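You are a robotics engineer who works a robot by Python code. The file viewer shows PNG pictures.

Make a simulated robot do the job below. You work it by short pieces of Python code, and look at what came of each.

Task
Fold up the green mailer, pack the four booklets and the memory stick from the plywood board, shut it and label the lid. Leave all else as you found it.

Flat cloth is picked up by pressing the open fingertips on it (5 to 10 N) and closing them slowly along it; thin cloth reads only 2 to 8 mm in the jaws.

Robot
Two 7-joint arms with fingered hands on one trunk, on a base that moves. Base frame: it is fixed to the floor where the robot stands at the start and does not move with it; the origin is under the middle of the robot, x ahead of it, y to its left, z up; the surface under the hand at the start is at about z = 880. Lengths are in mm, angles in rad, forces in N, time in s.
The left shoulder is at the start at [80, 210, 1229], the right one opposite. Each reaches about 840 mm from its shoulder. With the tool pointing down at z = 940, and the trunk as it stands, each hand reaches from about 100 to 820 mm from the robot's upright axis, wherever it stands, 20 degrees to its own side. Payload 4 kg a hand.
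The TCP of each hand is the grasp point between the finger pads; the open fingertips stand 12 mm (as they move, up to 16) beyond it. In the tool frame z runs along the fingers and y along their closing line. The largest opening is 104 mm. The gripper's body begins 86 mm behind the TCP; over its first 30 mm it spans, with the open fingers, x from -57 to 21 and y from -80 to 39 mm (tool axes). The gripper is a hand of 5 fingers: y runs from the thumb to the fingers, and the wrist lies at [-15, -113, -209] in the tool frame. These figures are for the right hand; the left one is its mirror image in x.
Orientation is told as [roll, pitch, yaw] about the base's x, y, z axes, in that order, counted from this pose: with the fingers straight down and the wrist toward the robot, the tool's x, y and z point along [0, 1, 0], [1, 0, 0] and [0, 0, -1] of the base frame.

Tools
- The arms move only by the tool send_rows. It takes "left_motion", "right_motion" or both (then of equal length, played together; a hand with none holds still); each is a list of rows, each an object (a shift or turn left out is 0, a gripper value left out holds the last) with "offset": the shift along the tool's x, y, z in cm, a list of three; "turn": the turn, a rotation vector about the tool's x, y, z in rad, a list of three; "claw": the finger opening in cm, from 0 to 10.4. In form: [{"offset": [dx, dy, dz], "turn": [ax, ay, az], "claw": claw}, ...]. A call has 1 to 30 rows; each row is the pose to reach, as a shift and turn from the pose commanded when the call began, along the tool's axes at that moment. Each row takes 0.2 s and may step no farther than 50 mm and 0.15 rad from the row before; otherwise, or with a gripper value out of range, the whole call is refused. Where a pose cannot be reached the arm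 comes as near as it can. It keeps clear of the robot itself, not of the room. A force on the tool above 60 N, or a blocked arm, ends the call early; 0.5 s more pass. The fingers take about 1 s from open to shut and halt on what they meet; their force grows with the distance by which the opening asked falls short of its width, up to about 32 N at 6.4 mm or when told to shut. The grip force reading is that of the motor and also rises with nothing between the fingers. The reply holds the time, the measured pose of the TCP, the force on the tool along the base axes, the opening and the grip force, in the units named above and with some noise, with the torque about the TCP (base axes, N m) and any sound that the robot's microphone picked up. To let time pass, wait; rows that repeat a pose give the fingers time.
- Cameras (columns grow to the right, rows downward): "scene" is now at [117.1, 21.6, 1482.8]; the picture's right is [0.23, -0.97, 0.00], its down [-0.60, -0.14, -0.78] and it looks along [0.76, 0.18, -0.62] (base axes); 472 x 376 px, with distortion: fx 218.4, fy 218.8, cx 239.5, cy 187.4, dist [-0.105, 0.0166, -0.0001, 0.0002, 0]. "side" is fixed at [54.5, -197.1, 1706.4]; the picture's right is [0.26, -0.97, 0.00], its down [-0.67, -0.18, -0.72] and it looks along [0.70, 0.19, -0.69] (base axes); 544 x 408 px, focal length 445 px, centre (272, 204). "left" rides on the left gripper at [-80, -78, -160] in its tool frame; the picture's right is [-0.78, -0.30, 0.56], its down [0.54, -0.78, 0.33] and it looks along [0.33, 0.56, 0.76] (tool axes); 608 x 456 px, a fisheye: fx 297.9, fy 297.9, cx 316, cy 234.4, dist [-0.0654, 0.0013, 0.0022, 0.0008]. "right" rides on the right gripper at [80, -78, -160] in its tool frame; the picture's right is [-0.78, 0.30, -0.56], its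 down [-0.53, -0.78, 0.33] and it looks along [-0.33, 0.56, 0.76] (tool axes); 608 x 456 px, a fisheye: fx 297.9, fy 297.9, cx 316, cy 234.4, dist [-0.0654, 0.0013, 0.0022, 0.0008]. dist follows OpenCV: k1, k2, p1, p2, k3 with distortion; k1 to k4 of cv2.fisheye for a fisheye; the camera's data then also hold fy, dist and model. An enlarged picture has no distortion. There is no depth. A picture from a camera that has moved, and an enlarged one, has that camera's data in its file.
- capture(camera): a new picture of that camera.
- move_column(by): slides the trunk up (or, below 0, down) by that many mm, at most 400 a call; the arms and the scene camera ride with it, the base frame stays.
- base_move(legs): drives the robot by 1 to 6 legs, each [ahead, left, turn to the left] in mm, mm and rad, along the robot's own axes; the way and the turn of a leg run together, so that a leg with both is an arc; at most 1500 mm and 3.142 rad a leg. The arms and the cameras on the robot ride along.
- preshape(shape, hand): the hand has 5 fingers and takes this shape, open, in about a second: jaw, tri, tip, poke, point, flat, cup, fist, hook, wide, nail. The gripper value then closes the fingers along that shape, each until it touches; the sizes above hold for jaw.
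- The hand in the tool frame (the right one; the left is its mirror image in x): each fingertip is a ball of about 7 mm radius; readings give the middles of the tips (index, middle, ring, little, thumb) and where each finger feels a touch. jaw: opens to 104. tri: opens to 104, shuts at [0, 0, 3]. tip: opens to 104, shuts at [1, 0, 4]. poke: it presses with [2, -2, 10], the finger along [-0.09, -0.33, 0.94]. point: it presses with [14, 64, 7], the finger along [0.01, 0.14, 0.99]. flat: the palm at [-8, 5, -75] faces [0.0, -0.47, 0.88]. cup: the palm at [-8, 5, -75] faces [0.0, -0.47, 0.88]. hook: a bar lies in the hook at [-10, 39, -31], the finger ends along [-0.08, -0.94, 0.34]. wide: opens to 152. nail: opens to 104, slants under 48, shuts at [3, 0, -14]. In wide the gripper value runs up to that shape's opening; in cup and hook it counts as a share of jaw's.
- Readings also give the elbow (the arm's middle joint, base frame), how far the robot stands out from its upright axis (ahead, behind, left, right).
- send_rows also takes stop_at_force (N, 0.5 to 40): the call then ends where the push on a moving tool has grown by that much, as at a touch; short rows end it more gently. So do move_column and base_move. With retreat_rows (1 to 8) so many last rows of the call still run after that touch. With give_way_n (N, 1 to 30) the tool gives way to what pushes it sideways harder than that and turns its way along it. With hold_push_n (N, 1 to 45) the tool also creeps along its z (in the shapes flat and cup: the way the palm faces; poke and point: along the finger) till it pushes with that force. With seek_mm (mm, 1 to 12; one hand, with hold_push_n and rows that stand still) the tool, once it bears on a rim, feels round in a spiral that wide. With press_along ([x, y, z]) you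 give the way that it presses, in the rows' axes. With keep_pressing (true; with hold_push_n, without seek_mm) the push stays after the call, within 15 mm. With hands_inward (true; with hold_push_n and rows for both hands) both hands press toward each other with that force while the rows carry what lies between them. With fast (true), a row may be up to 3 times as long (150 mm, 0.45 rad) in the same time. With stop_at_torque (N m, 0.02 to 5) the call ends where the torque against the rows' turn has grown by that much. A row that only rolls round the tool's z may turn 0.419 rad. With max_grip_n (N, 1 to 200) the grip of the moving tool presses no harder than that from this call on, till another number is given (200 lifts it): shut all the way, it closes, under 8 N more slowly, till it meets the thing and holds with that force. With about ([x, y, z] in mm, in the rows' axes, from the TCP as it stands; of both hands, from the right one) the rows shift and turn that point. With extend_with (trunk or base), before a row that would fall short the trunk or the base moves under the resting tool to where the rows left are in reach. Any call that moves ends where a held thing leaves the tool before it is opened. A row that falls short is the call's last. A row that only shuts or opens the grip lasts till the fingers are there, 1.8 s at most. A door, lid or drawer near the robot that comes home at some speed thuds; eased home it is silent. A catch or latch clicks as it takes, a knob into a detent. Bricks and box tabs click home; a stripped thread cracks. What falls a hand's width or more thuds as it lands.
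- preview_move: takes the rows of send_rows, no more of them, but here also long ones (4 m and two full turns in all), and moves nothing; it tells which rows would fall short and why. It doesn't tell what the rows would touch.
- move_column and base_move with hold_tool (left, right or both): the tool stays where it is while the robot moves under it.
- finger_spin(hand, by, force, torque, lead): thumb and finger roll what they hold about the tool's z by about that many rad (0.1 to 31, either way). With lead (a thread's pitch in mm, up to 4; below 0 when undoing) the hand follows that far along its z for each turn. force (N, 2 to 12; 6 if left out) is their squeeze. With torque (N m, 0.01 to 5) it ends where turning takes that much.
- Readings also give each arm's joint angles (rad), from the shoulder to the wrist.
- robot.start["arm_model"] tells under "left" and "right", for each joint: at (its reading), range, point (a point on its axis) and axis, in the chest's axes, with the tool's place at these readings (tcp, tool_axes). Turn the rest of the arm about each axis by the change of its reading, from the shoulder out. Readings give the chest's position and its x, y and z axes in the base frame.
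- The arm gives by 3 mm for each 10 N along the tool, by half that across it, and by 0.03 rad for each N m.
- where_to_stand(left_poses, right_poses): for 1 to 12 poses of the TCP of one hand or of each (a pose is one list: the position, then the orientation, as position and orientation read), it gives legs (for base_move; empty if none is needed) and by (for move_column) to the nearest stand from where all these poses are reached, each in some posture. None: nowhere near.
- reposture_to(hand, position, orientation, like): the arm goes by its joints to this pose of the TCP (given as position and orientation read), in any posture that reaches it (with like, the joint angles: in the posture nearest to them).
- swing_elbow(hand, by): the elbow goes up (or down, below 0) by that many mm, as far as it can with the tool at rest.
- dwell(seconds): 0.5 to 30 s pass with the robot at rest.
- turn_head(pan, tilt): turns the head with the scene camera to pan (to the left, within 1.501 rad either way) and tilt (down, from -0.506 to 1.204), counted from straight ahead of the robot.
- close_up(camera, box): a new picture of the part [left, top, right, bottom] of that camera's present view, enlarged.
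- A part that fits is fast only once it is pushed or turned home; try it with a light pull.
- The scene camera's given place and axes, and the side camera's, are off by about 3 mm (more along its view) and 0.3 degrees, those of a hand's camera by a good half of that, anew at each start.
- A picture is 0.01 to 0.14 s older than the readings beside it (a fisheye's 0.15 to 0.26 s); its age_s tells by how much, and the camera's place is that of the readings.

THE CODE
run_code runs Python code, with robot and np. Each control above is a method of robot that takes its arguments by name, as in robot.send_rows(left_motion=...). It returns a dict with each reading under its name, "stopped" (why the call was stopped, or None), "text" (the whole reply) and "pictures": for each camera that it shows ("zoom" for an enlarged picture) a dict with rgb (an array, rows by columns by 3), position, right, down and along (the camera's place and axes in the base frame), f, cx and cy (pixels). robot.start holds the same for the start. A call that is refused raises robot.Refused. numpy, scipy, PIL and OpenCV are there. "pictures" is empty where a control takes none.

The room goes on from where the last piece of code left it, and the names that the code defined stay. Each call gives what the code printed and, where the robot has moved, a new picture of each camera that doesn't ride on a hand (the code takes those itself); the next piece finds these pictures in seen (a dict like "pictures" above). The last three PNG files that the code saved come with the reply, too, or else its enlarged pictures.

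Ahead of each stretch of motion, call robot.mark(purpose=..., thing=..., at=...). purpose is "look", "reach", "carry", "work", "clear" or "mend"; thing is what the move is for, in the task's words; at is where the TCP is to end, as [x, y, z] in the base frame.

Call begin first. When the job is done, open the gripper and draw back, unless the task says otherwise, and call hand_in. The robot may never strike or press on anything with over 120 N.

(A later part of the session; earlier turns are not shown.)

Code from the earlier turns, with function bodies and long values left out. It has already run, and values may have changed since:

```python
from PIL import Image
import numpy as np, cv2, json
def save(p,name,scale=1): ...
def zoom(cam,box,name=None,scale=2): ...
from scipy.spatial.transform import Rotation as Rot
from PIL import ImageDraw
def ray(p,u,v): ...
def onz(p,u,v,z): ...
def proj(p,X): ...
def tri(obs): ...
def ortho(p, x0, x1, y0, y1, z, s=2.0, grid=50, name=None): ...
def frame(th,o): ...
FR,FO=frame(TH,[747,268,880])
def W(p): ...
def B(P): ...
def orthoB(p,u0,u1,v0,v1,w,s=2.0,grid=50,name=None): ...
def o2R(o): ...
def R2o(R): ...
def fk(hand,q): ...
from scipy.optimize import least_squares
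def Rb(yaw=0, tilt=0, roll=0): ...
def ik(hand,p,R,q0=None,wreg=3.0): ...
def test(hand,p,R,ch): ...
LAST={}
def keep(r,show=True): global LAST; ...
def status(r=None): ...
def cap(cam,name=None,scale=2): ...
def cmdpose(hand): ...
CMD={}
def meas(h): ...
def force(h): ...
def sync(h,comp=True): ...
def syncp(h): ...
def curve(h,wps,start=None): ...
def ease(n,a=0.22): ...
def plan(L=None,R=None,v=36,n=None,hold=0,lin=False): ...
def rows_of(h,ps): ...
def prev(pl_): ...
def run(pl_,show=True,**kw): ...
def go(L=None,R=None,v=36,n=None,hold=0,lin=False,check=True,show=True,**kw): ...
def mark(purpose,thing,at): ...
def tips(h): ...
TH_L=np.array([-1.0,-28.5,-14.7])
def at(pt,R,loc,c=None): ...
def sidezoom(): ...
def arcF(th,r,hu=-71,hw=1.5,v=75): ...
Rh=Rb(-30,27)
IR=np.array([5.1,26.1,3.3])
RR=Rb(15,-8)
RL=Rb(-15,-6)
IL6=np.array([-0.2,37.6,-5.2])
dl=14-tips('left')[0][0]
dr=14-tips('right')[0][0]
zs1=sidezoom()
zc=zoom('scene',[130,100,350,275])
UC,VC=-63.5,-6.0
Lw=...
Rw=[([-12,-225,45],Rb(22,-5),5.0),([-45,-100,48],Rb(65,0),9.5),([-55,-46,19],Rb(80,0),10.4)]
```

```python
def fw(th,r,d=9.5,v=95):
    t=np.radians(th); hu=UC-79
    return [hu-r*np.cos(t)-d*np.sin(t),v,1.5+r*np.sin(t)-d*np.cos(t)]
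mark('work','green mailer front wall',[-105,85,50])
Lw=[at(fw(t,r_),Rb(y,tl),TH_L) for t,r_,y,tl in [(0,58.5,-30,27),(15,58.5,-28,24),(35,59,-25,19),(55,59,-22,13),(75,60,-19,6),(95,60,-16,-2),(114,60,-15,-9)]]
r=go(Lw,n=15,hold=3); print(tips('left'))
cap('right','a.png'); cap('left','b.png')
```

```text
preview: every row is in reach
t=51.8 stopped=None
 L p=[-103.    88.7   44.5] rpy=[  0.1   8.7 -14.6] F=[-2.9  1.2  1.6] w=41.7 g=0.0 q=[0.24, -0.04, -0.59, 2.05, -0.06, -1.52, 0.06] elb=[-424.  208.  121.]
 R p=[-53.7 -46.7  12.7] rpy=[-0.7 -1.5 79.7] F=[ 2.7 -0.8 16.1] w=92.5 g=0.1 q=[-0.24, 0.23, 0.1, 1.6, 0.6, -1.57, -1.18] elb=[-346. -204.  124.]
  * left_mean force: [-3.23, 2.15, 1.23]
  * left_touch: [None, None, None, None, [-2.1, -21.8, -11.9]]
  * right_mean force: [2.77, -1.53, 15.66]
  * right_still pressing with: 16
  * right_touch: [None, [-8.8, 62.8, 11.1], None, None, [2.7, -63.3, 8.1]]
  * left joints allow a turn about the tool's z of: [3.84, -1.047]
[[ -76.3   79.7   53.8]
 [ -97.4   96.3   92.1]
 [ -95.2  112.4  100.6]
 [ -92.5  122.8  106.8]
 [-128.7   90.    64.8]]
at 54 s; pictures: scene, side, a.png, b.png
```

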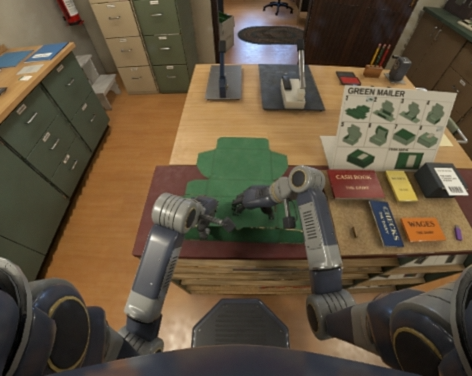

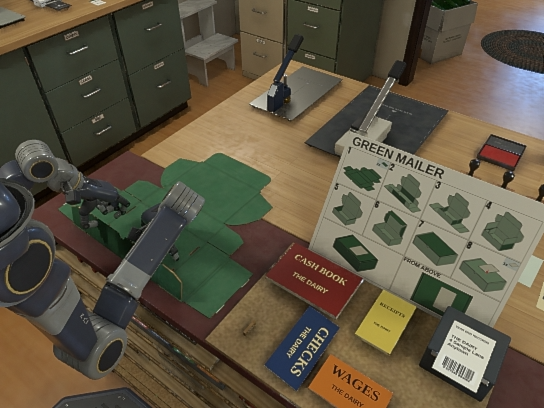

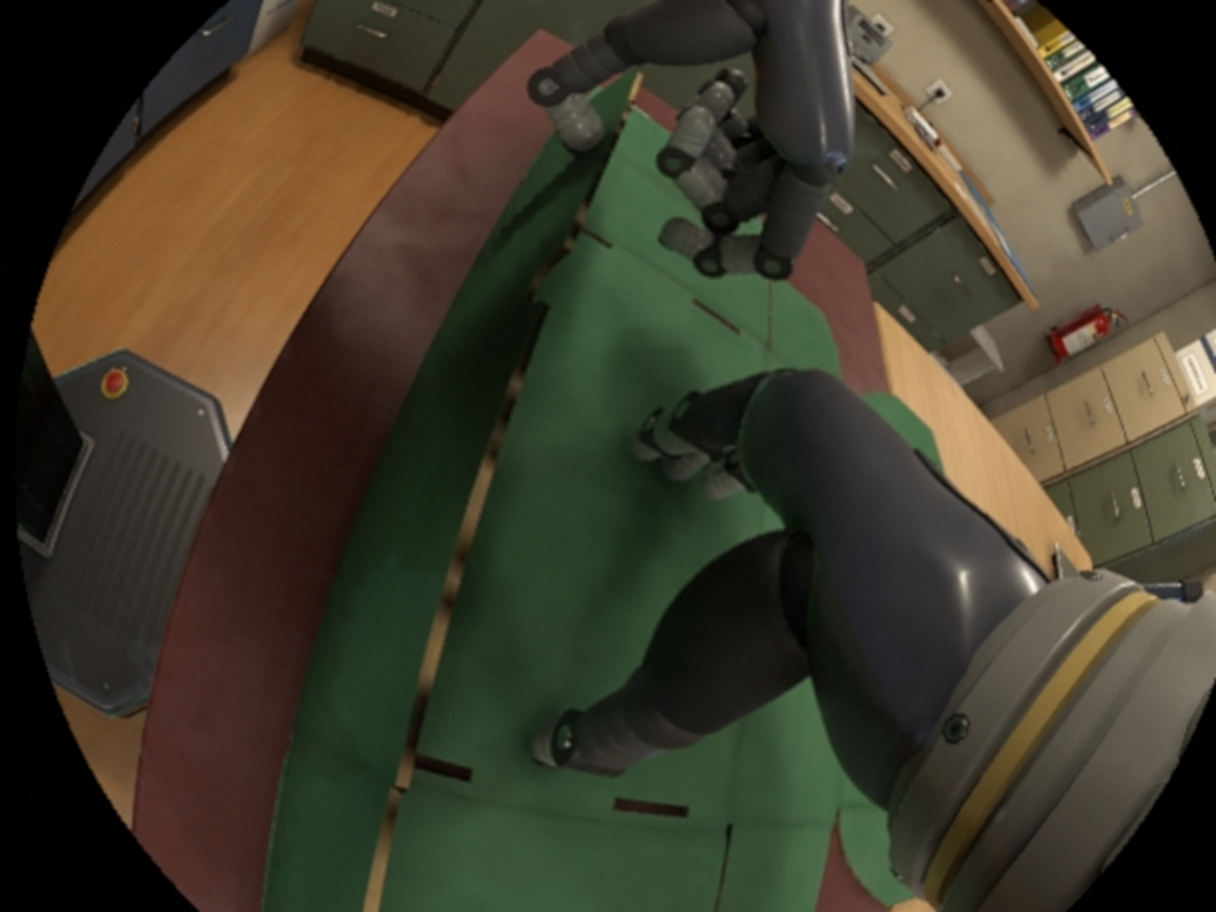

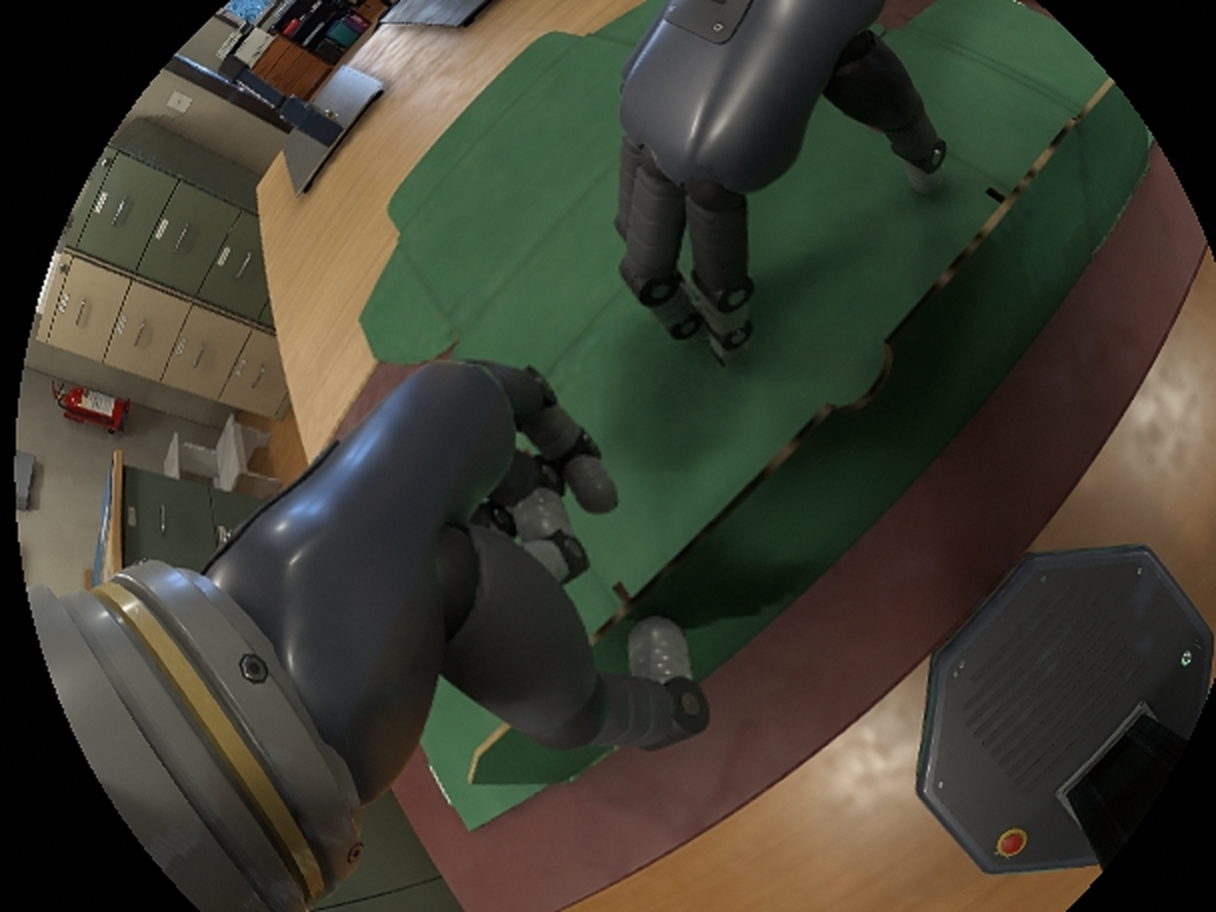

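```python
ST=dict(u=UC,v=VC,yaw=0,pitch=0,roll=0,w=0,F=114,Bk=0,lid=0,tuck=0,eFL=0,eFR=0,eBL=0,eBR=0,sL=0,sR=0,pL=0,pR=0,iL=0,iR=0,dL=0,dR=0)
def T(axis,ang,pt):
    M=np.eye(4); R=Rot.from_euler(axis,ang,degrees=True).as_matrix(); pt=np.array(pt,float); M[:3,:3]=R; M[:3,3]=pt-R@pt; return M
def panels(s=None):
    s={**ST,**(s or {})}
    G=np.eye(4); G[:3,:3]=Rot.from_euler('xyz',[s['roll'],s['pitch'],s['yaw']],degrees=True).as_matrix(); G[:3,3]=[s['u'],s['v'],s['w']+1.5]
    out={}
    def add(n,M,poly): P=np.array([[a,b,0,1] for a,b in poly],float); out[n]=(M@P.T).T[:,:3]
    add('base',G,[(-79,-121.5),(79,-121.5),(79,121.5),(-79,121.5)])
    MF=G@T('y',s['F'],[-79,0,0]); add('F',MF,[(-79,-121),(-152,-121),(-152,-10),(-142,0),(-152,10),(-152,121),(-79,121)])
    MB=G@T('y',-s['Bk'],[79,0,0]); add('B',MB,[(79,-121),(153,-121),(153,121),(79,121)])
    ML=MB@T('y',-s['lid'],[153,0,0]); add('lid',ML,[(153,-111),(306,-111),(306,111),(153,111)])
    add('tuck',ML@T('y',-s['tuck'],[306,0,0]),[(306,-106),(352,-106),(365,-100),(371,-86),(371,86),(365,100),(352,106),(306,106)])
    for sd,k in (('L',1),('R',-1)):
        add('eF'+sd,MF@T('x',k*s['eF'+sd],[0,k*119,0]),[(-82,k*119),(-82,k*194),(-133,k*194),(-146,k*168),(-149,k*119)])
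        add('eB'+sd,MB@T('x',k*s['eB'+sd],[0,k*119,0]),[(82,k*119),(82,k*194),(133,k*194),(146,k*168),(149,k*119)])
        MS=G@T('x',k*s['s'+sd],[0,k*121.5,0]); add('s'+sd,MS,[(-80,k*121.5),(-80,k*195.5),(80,k*195.5),(80,k*121.5)])
        MP=MS@T('x',k*s['p'+sd],[0,k*195.5,0]); MI=MP@T('x',k*s['i'+sd],[0,k*202,0])
        add('i'+sd,MI,[(-76,k*202),(-73,k*273),(-55,k*273),(-54,k*277),(-29,k*277),(-28,k*273),(28,k*273),(29,k*277),(54,k*277),(55,k*273),(73,k*273),(76,k*202)])
        add('d'+sd,ML@T('x',k*s['d'+sd],[0,k*111,0]),[(154,k*111),(158,k*124),(181,k*150),(218,k*175),(274,k*175),(296,k*111)])
        for j in (1,-1): add('slot'+sd+str(j),G,[(j*26,k*114),(j*57,k*114),(j*57,k*118),(j*26,k*118)])
    return out
def overlay(p,name,s=None,scale=2,only=None,col=(255,255,0),im=None,marks=None):
    im=im or Image.fromarray(p['rgb'].astype(np.uint8)).resize((int(p['rgb'].shape[1]*scale),int(p['rgb'].shape[0]*scale)),Image.LANCZOS)
    D=ImageDraw.Draw(im,'RGBA')
    for n,P in panels(s).items():
        if only and n not in only: continue
        Q=np.vstack([np.linspace(P[i],P[(i+1)%len(P)],8) for i in range(len(P))])
        if np.any((W(Q)-p['position'])@p['along']<5) and p.get('model')!='fisheye': continue
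        uv=(proj(p,W(Q))+0.5)*scale
        D.line([tuple(x) for x in uv],fill=(*col,150),width=1)
    for m in (marks if marks is not None else []):
        x,y=(proj(p,W(m))[0]+0.5)*scale; D.ellipse([x-3,y-3,x+3,y+3],outline=(255,0,0))
    if name: im.save(name)
    return im
pa=cap('right'); overlay(pa,'a.png')
r=go([at(fw(98,60),Rb(-16,-3),TH_L),at(fw(78,60),Rb(-19,3),TH_L)],n=4,hold=2)
pb=cap('right'); pc=cap('left')
im=overlay(pb,None,dict(F=90),only=['F','eFL','eFR']); overlay(pb,'b.png',dict(F=80),only=['F'],col=(0,255,255),im=im)
overlay(pc,'c.png',dict(F=90))
```

```text
preview: every row is in reach
t=59.3 stopped=None
 L p=[-136.2   84.7   44.2] rpy=[ -0.2  -3.2 -18.8] F=[-0.9 -0.4 -0.1] w=41.1 g=0.1 q=[0.24, -0.42, -0.48, 2.21, -0.07, -1.14, -0.19] elb=[-536.  179.  155.]
 R p=[-54.3 -44.9  13.1] rpy=[-0.7 -1.3 80. ] F=[ 1.4  0.8 15. ] w=91.6 g=0.1 q=[-0.24, 0.23, 0.1, 1.6, 0.6, -1.58, -1.18] elb=[-347. -206.  125.]
  * left_mean force: [-1.09, 0.18, -0.16]
  * left_touch: [None, None, None, None, [-0.7, -22.5, -17.3]]
  * right_mean force: [1.89, -0.22, 15.68]
  * right_still pressing with: 16
  * right_touch: [None, [-8.6, 62.4, 10.7], None, None, [4.0, -63.5, 8.2]]
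  * left joints allow a turn about the tool's z of: [1.571, -1.222]
at 61 s; pictures: scene, side, a.png, b.png, c.png
```

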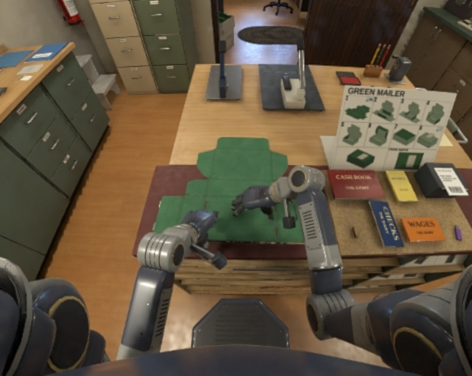

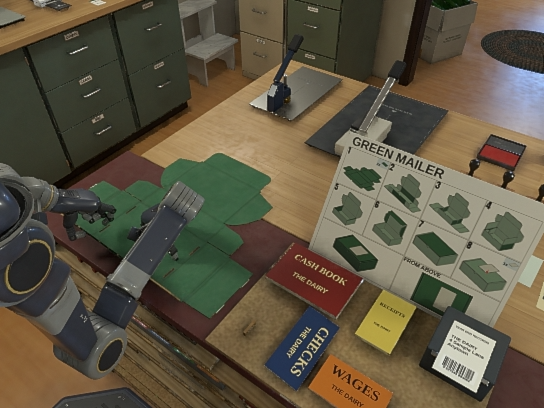

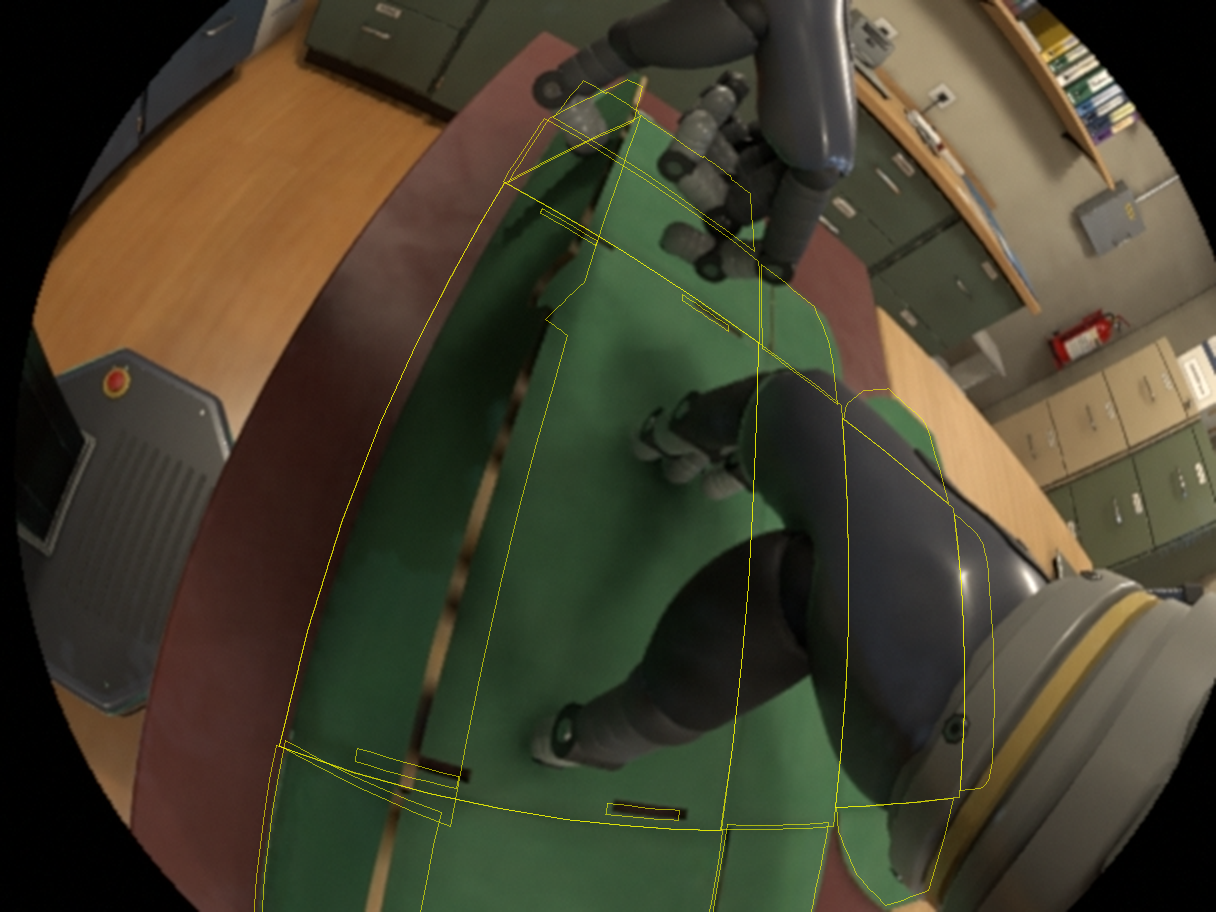

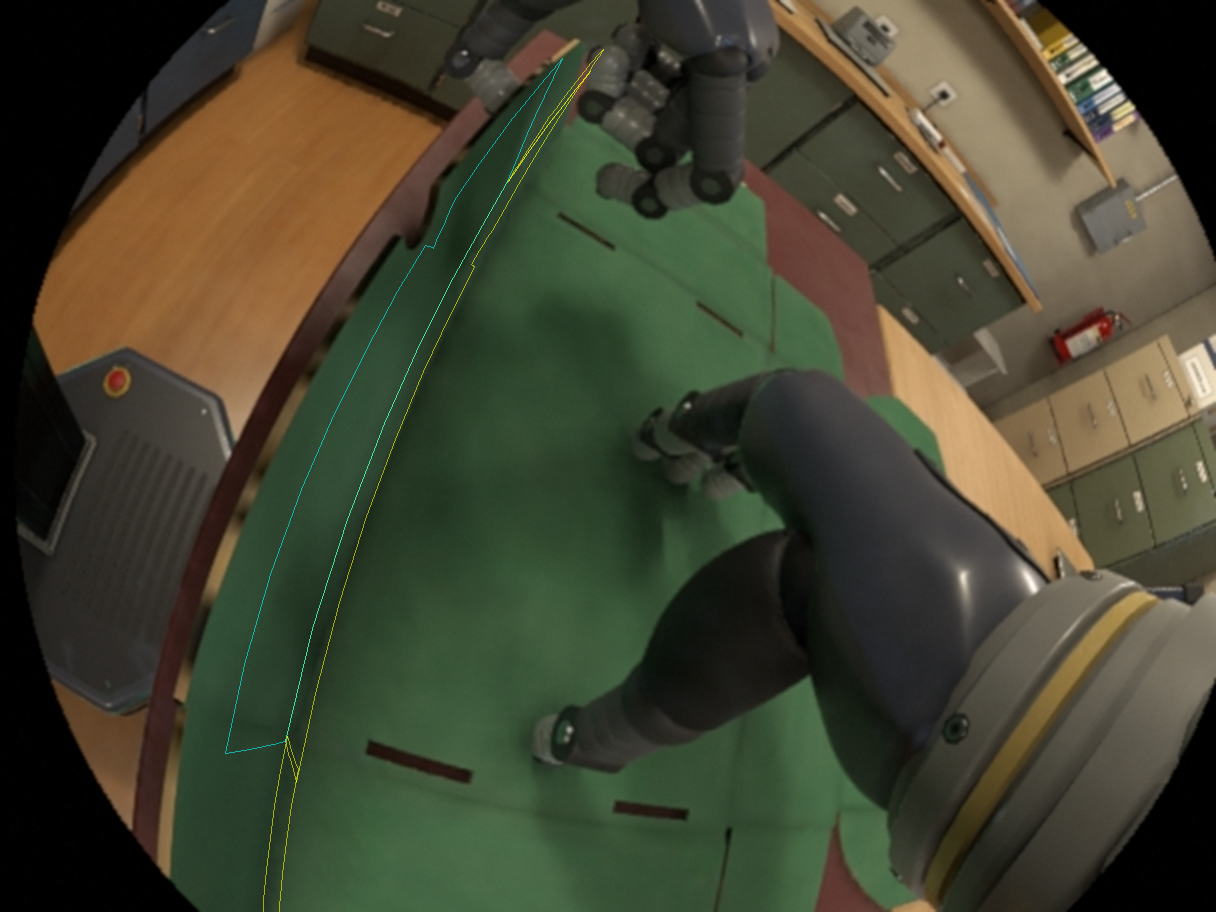

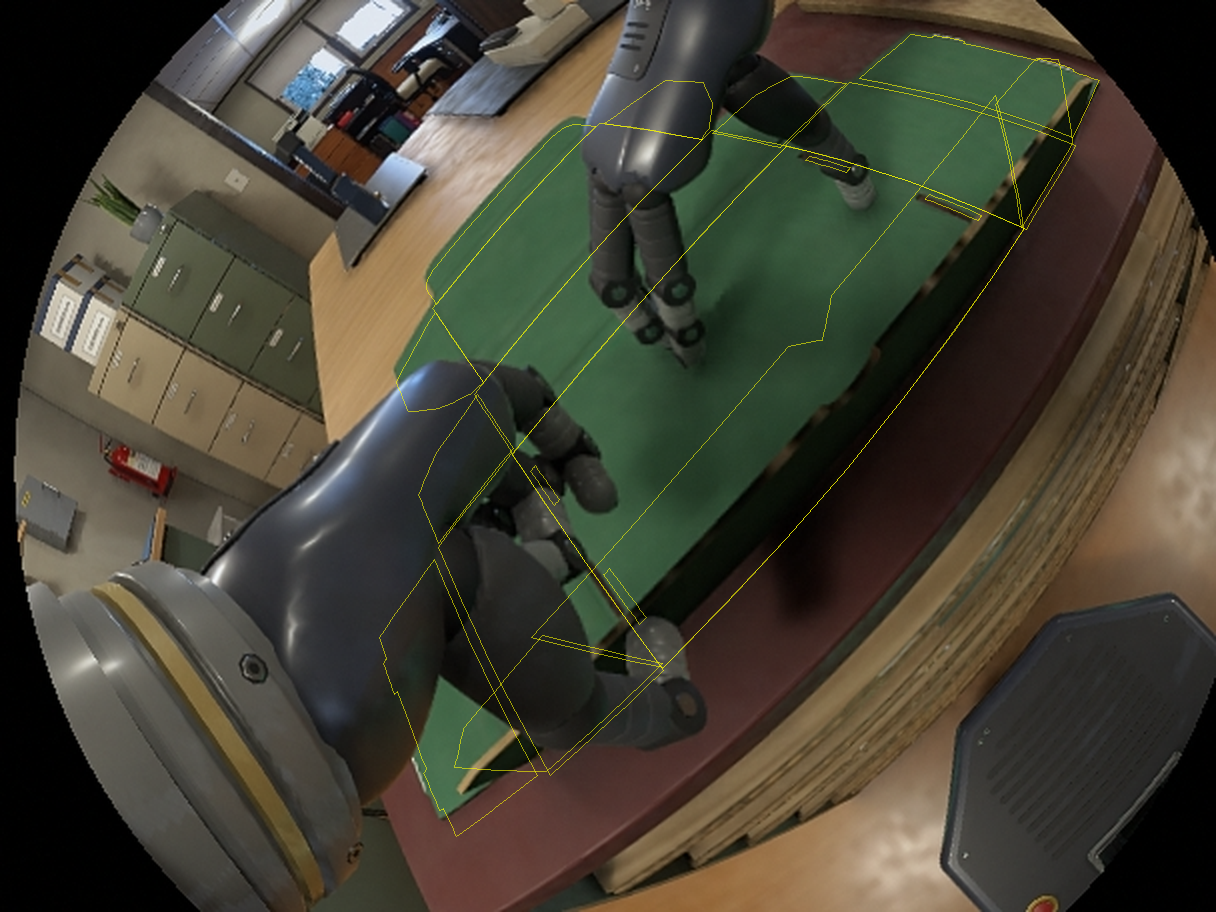

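```python
from scipy import ndimage as ndi
def BX(p):  # box-local -> table frame
    R=Rot.from_euler('z',ST['yaw'],degrees=True).as_matrix(); return (R@np.array(p,float).T).T+[ST['u'],ST['v'],0]
def slots(p):
    out=[]
    for a,b in [(41.5,116),(-41.5,116),(41.5,-116),(-41.5,-116)]:
        c=BX([a,b,0]); s=4
        I=np.array(orthoB(p,c[0]-30,c[0]+30,c[1]-16,c[1]+16,2.0,s=s,grid=0)).astype(float)
        m=(I[...,1]<I[...,0]*1.12)&(I.sum(2)>12)
        lab,n=ndi.label(m)
        for i in range(1,n+1):
            ys,xs=np.nonzero(lab==i); L=(ys.max()-ys.min())/s; Wd=(xs.max()-xs.min())/s
            if 26<L<37 and Wd<9:
                out.append(((a,b),(c[0]+30-((ys.max()+ys.min())/2+.5)/s,c[1]+16-(xs.mean()+.5)/s)))
    return out
def fitbox(ps,setit=True):
    S=[s for p in ps for s in slots(p)]
    print([(a,np.round(b,1).tolist()) for a,b in S])
    if len(S)<2: return
    A=np.array([s[0] for s in S],float); Bq=np.array([s[1] for s in S])
    def res(x):
        c,s=np.cos(x[2]),np.sin(x[2]); return (A@np.array([[c,s],[-s,c]])+x[:2]-Bq).ravel()
    x=least_squares(res,[ST['u'],ST['v'],0]).x
    print('box',np.round(x[:2],1),round(np.degrees(x[2]),1),'res',np.round(np.abs(res(x)).max(),1))
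    if setit: ST.update(u=x[0],v=x[1],yaw=np.degrees(x[2]))
fitbox([pb])
def fw(th,r,d=9.5,v=100):
    t=np.radians(th); return BX([-79-r*np.cos(t)-d*np.sin(t),v,1.5+r*np.sin(t)-d*np.cos(t)])
mark('work','green mailer front wall',[-75,85,30])
r=go([at(fw(t,57),Rb(-16,tl),TH_L) for t,tl in [(95,-2),(118,-8),(139,-10)]],n=8,hold=3); print(tips('left'))
pb=cap('right'); fitbox([pb])
im=overlay(pb,None,dict(F=130),only=['F','eFL','eFR']); overlay(pb,'b.png',dict(F=140),only=['F'],col=(0,255,255),im=im)
```

```text
[((41.5, 116), [-13.4, 110.2]), ((41.5, -116), [-19.2, -123.0]), ((-41.5, -116), [-102.6, -120.8])]
box [-57.9  -5.5] -1.4 res 0.8
preview: every row is in reach
t=64.8 stopped=None
 L p=[-75.2  88.7  28.7] rpy=[ -0.1  10.  -16.1] F=[-7.4  3.3  5.1] w=42.2 g=0.0 q=[0.27, 0.07, -0.6, 1.91, 0.01, -1.5, 0.06] elb=[-393.  216.  121.]
 R p=[-54.8 -45.1  13.1] rpy=[-0.7 -1.3 79.8] F=[ 2.  -0.2 14.8] w=91.7 g=0.1 q=[-0.24, 0.23, 0.1, 1.6, 0.6, -1.58, -1.18] elb=[-347. -206.  125.]
  * left_mean force: [-5.88, 4.41, 3.53]
  * left_touch: [None, None, None, None, [-0.7, -23.0, -7.6]]
  * right_mean force: [2.36, -0.93, 15.0]
  * right_still pressing with: 16
  * right_touch: [None, [-8.3, 62.2, 11.2], None, None, [3.7, -61.6, 7.7]]
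  * left joints allow a turn about the tool's z of: [3.665, -1.047]
[[-48.5  79.1  37.4]
 [-68.3  96.1  76.2]
 [-65.5 112.1  84.6]
 [-62.4 122.5  90.8]
 [-99.7  91.6  48.4]]
[((41.5, -116), [-20.9, -121.8])]
at 66 s; pictures: scene, side, b.png
```

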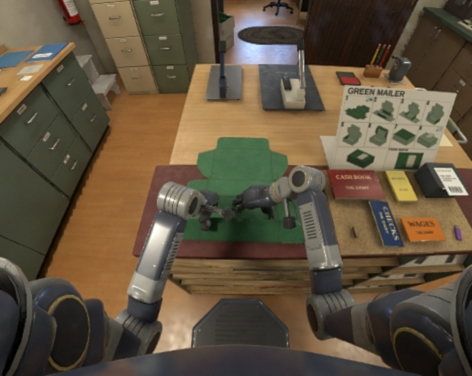

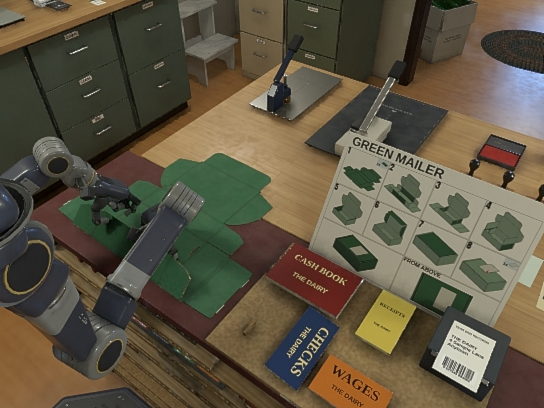

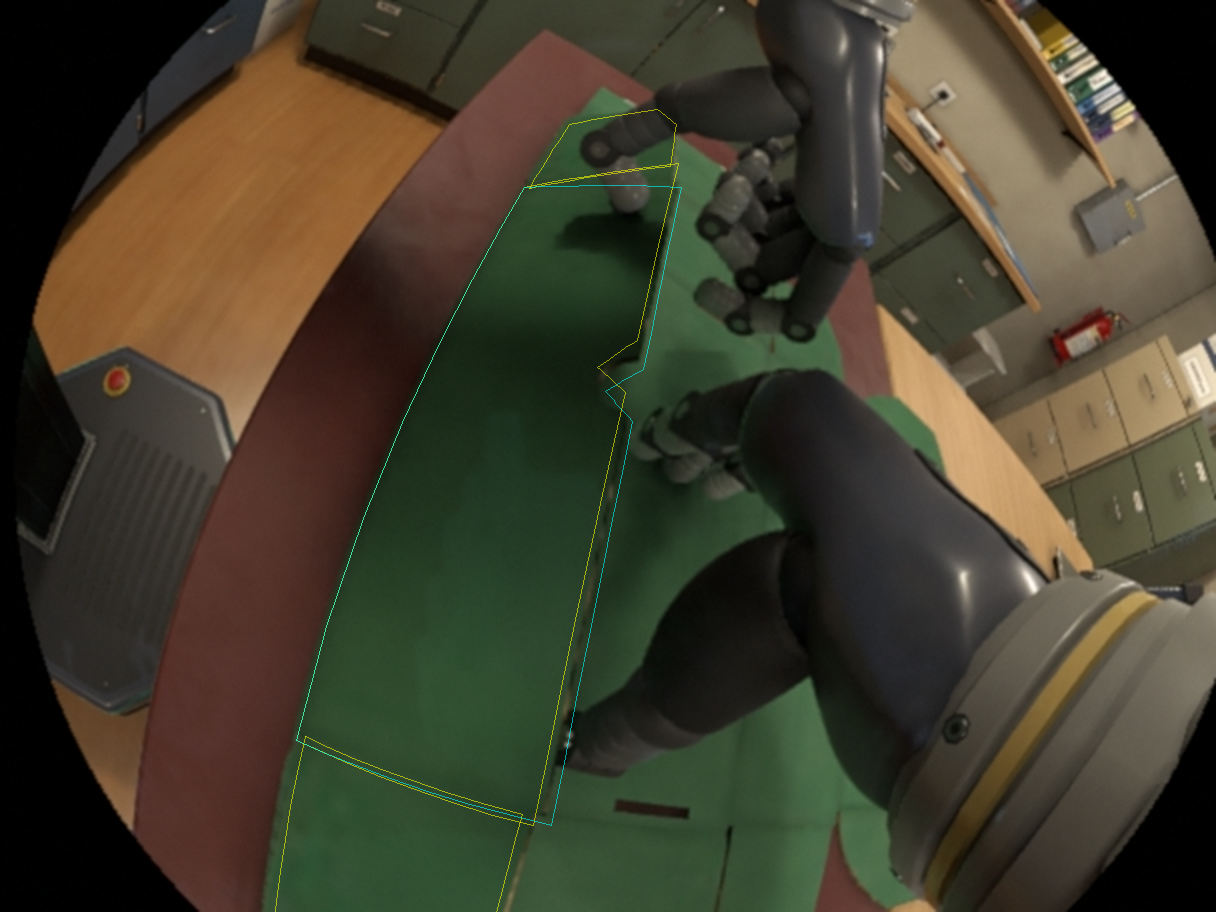

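```python
for i in range(2):
    r=keep(robot.dwell(seconds=1.0),False); print(r['time_s'],FR.T@np.array(r['left_mean force']),FR.T@np.array(r['right_mean force']),np.round(FR.T@np.array(r['left_moment']),2).tolist(),tips('left')[4])
cap('left','a.png')
```

```text
68.9 [-5.7  1.9  4. ] [ 2.4 -0.  15.5] [-0.0, 0.06, -0.03] [-100.1   90.6   50.2]
70.3 [-6.8  0.6  3.9] [ 2.8 -0.1 15.7] [0.02, 0.02, 0.06] [-98.7  91.7  49.9]
at 71 s; pictures: scene, side, a.png
```

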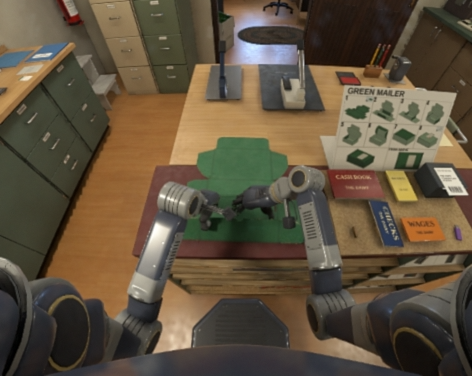

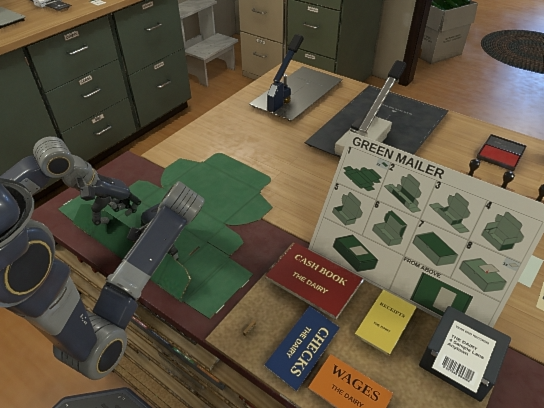

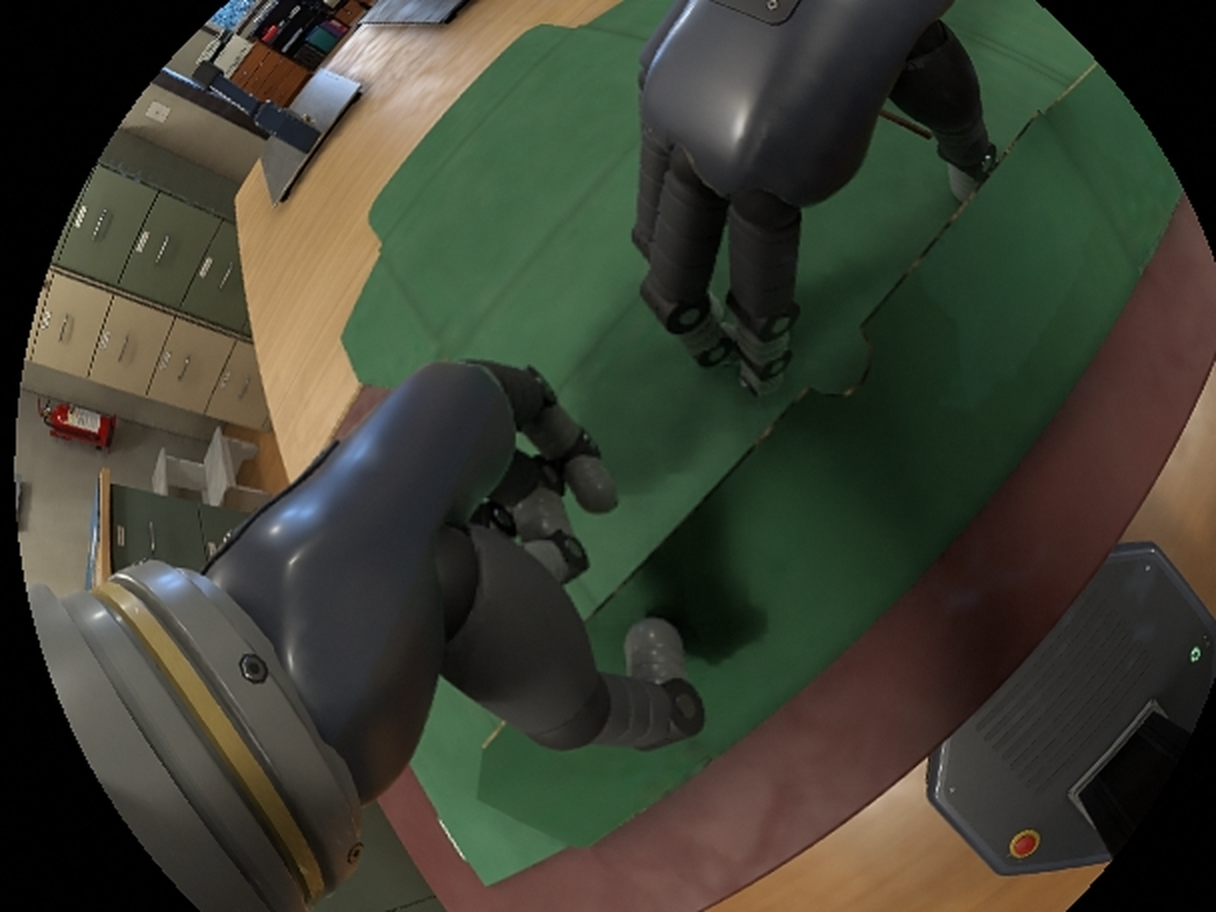

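```python
mark('clear','green mailer front wall',[-150,85,40])
r=go([at(fw(t,r_),Rb(y,tl),TH_L) for t,r_,y,tl in [(118,58,-16,-8),(95,59,-17,-2),(66,62,-20,4)]],n=7,hold=2); print(tips('left'))
pb=cap('right'); fitbox([pb])
im=overlay(pb,None,dict(F=90),only=['F','eFL','eFR']); overlay(pb,'b.png',dict(F=80),only=['F'],col=(0,255,255),im=im);overlay(pb,'b.png',dict(F=70),only=['F'],col=(255,0,255),im=im)
```

```text
preview: every row is in reach
t=74.8 stopped=None
 L p=[-139.9   87.8   44.3] rpy=[ -0.1  -4.  -20. ] F=[-0.5 -0.3 -0.3] w=41.1 g=0.1 q=[0.27, -0.47, -0.47, 2.22, -0.03, -1.1, -0.27] elb=[-544.  170.  159.]
 R p=[-54.5 -45.   13. ] rpy=[-0.6 -1.3 79.8] F=[ 0.8  0.6 15.6] w=91.0 g=0.0 q=[-0.24, 0.23, 0.1, 1.6, 0.6, -1.58, -1.17] elb=[-346. -203.  122.]
  * left_mean force: [0.08, -0.14, -0.3]
  * right_mean force: [1.73, 0.03, 15.72]
  * right_still pressing with: 16
  * right_touch: [None, [-7.8, 61.8, 11.3], None, None, [4.1, -61.9, 8.3]]
  * left joints allow a turn about the tool's z of: [1.571, -0.349]
[[-116.6   77.4   59.6]
 [-143.3   98.7   91.5]
 [-141.3  115.1   99.2]
 [-139.   125.7  105.2]
 [-167.6   95.8   57.4]]
[((41.5, -116), [-20.9, -121.9]), ((-41.5, -116), [-103.3, -119.5])]
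box [-58.8  -4.7] -1.6 res 0.2
at 76 s; pictures: scene, side, b.png
```

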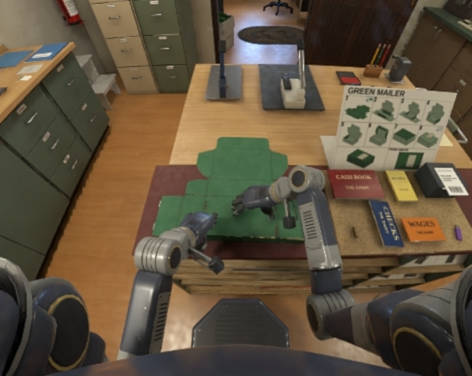

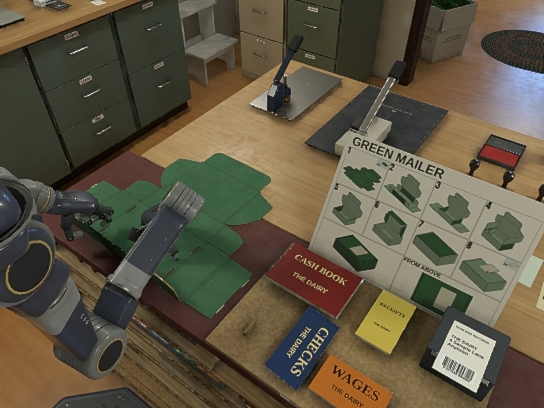

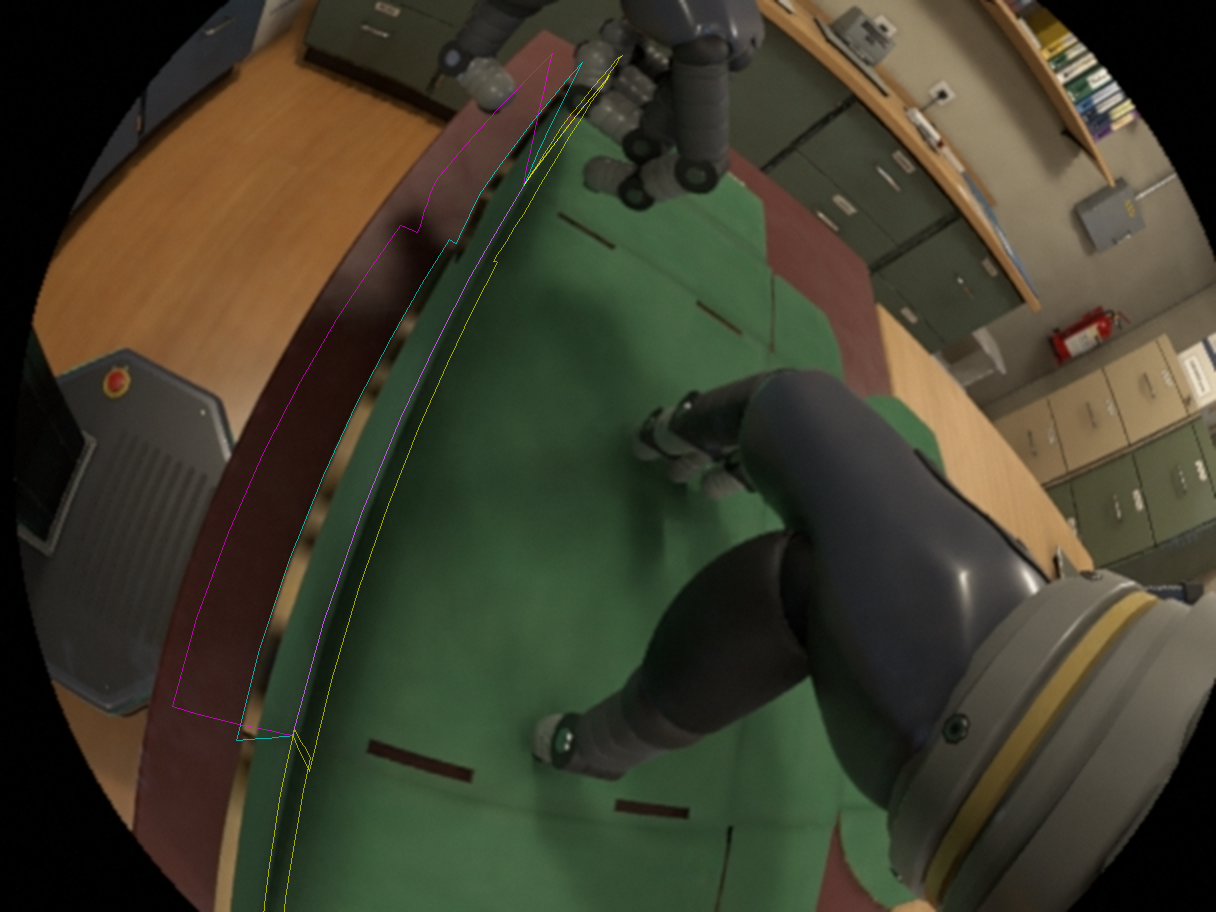

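```python
ST['F']=81
zl=zoom('left',[270,0,470,200],'a.png')
zr=zoom('right',[200,0,400,130],'b.png')
print(LAST['right_fingertips'],proj(zl,W(tips('right')))*2)
```

```text
[[6.3, 57.9, 2.5], [-10.9, 58.4, 4.8], [-28.0, 60.0, 0.2], [-43.8, 57.1, -18.8], [0.2, -56.6, 0.9]] [[ 366.5 1117.5]
 [ 341.3 1090.9]
 [ 302.7 1055.2]
 [ 250.9  980.1]
 [ 709.4  774.5]]
at 79 s; pictures: a.png, b.png
```

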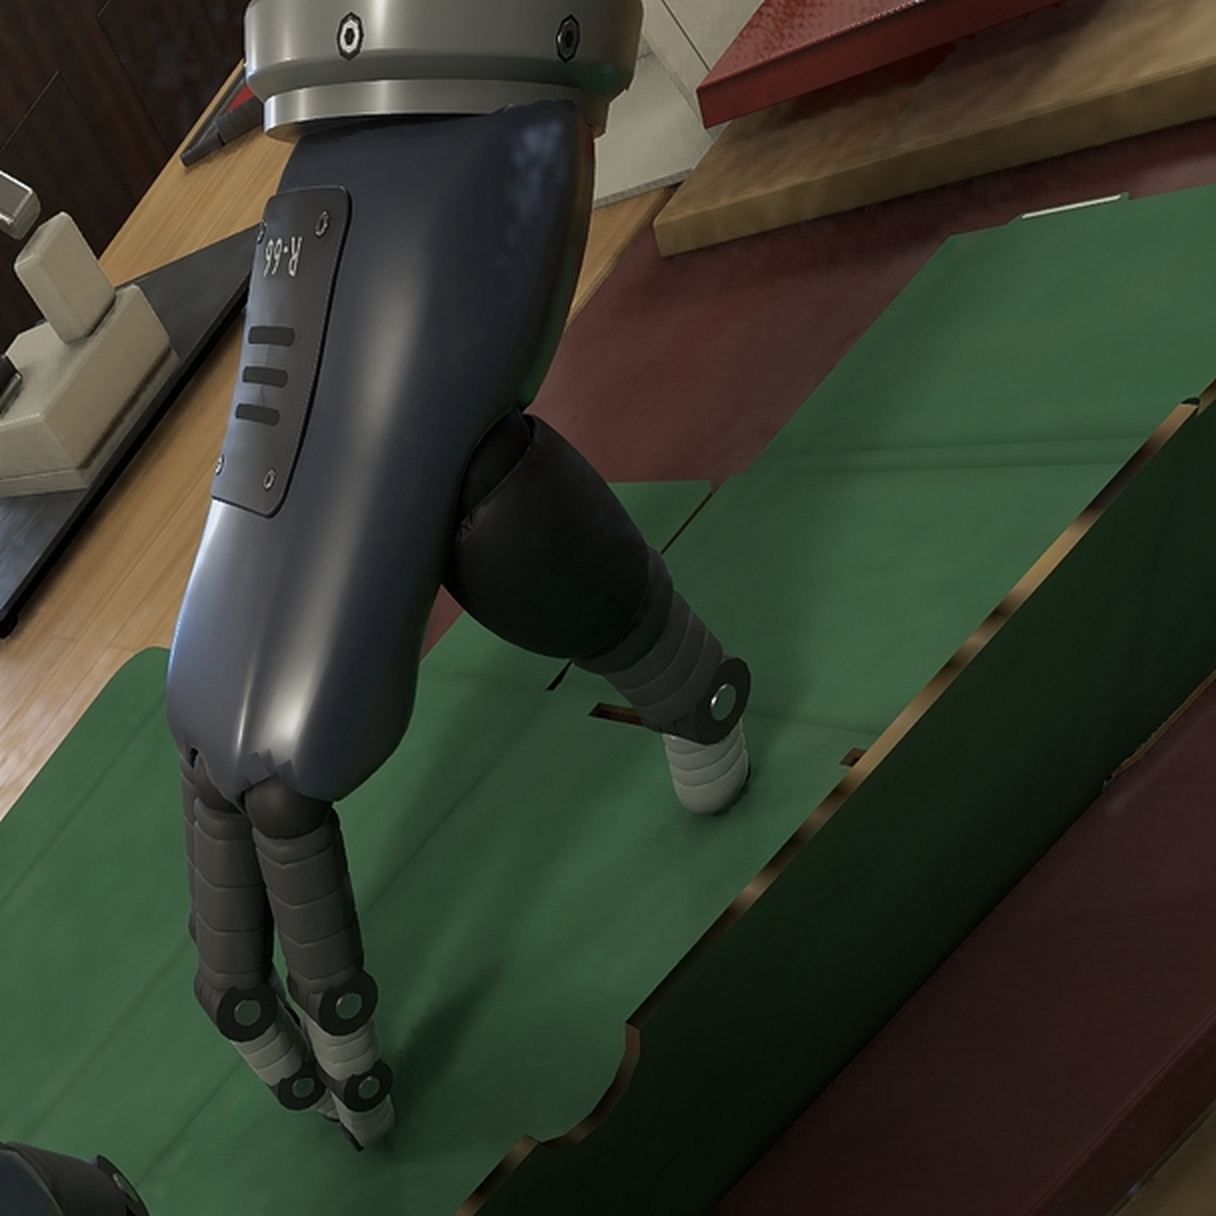

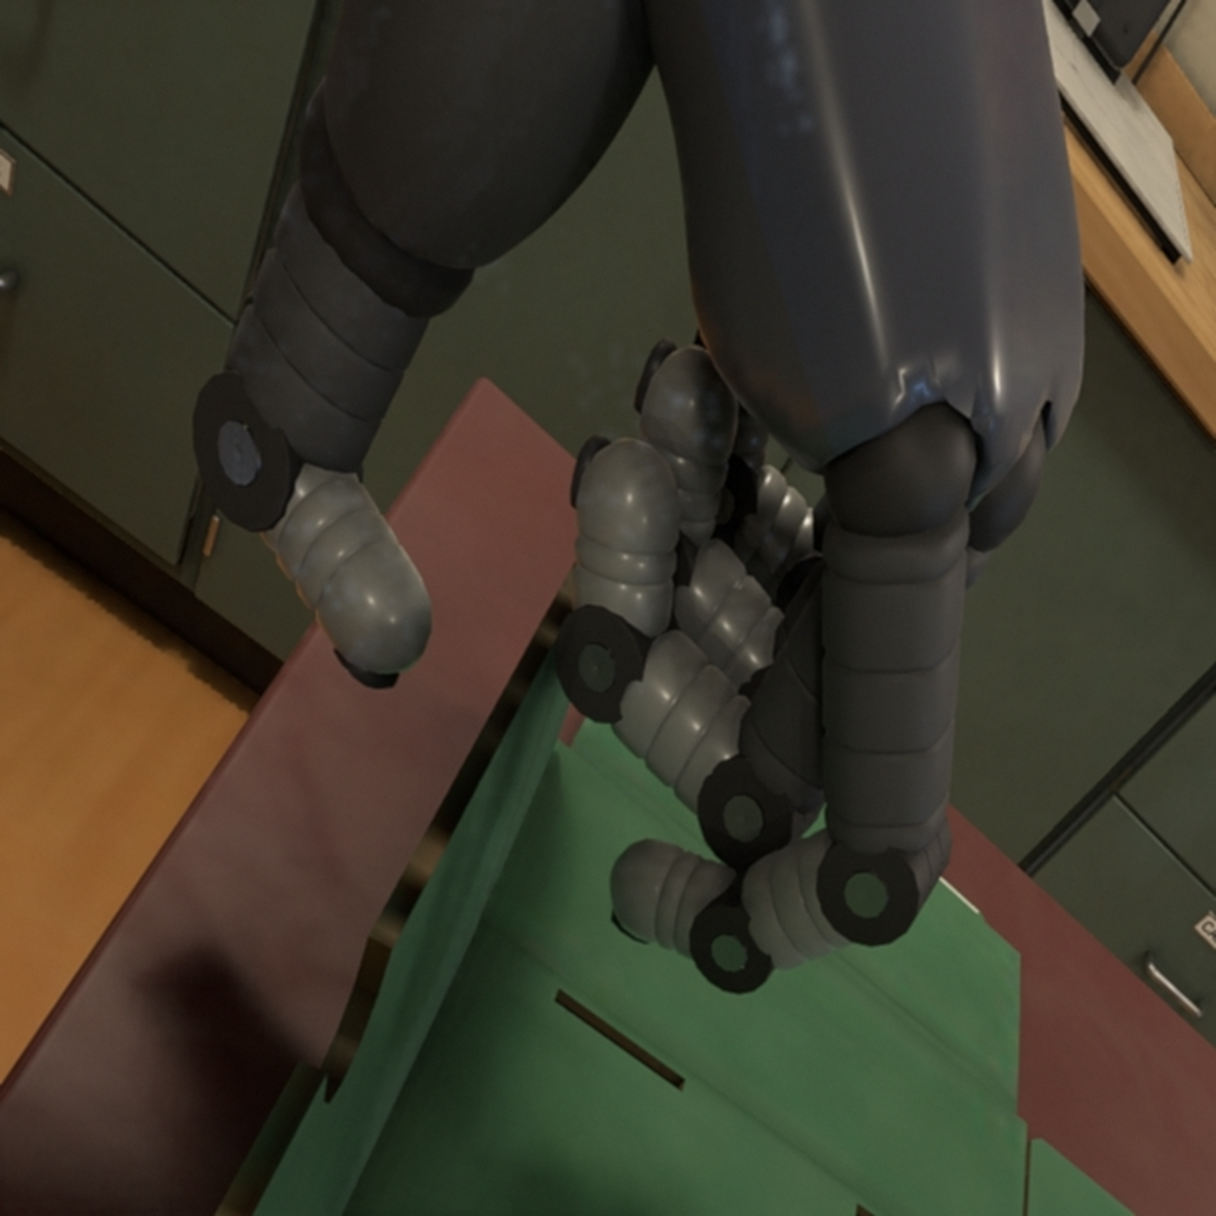

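```python
def toolpt(p,h,u,v,x):
    o,d=ray(p,u/2,v/2); c,R=meas(h); o=R.T@(B(o)-c); d=R.T@(FR.T@d); return o+d*(x-o[0])/d[0]
for n,u,v,x in [('idx tip',365,1120,6),('idx DIP',368,1087,12.5),('idx PIP',348,1003,14.5),('idx MCP',288,805,9),('mid PIP',243,1013,-3),('mid DIP',301,1087,-4.5),('th tip',710,785,0),('th IP',723,701,10),('th MCP',615,610,3),('th base',520,490,5),('web',445,585,12),('palm end',400,745,14),('wrist ring',440,95,-15)]:
    print(n,toolpt(zl,'right',u,v,x))
print('nail, left')
for n,u,v,x in [('idx tip',650,885,-1),('idx DIP',730,952,-7.5),('idx PIP',866,893,-11),('idx MCP',900,470,-9),('mid PIP',742,818,2),('mid DIP',597,668,2),('mid tip',625,485,9),('th tip',378,620,-1),('th IP',238,452,-10),('th MCP',390,230,-3)]:
    print(n,toolpt(zr,'left',u,v,x))
```

```text
idx tip [ 6.  58.7  3.1]
idx DIP [ 12.5  52.7 -10.5]
idx PIP [ 14.5  44.  -35.1]
idx MCP [  9.   29.  -76.3]
mid PIP [ -3.   63.4 -40.8]
mid DIP [ -4.5  65.4 -11.1]
th tip [  0.  -56.1   3.7]
th IP [ 10.  -58.7 -21. ]
th MCP [  3.  -46.4 -51.8]
th base [  5.  -36.3 -84.8]
web [ 12.  -14.8 -86. ]
palm end [ 14.    6.1 -71.1]
wrist ring [ -15.   -55.3 -129. ]
nail, left
idx tip [-1.  26.6 -9. ]
idx DIP [ -7.5  43.8 -14.1]
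idx PIP [-11.   55.1 -37.5]
idx MCP [ -9.   28.8 -74. ]
mid PIP [  2.   32.7 -26. ]
mid DIP [  2.    3.5 -26.4]
mid tip [  9.  -6. -44.]
th tip [ -1.  -28.1  -8.9]
th IP [-10.  -49.4 -17.6]
th MCP [ -3.  -40.5 -49.3]
at 79 s; pictures: none, as the robot has not moved
```

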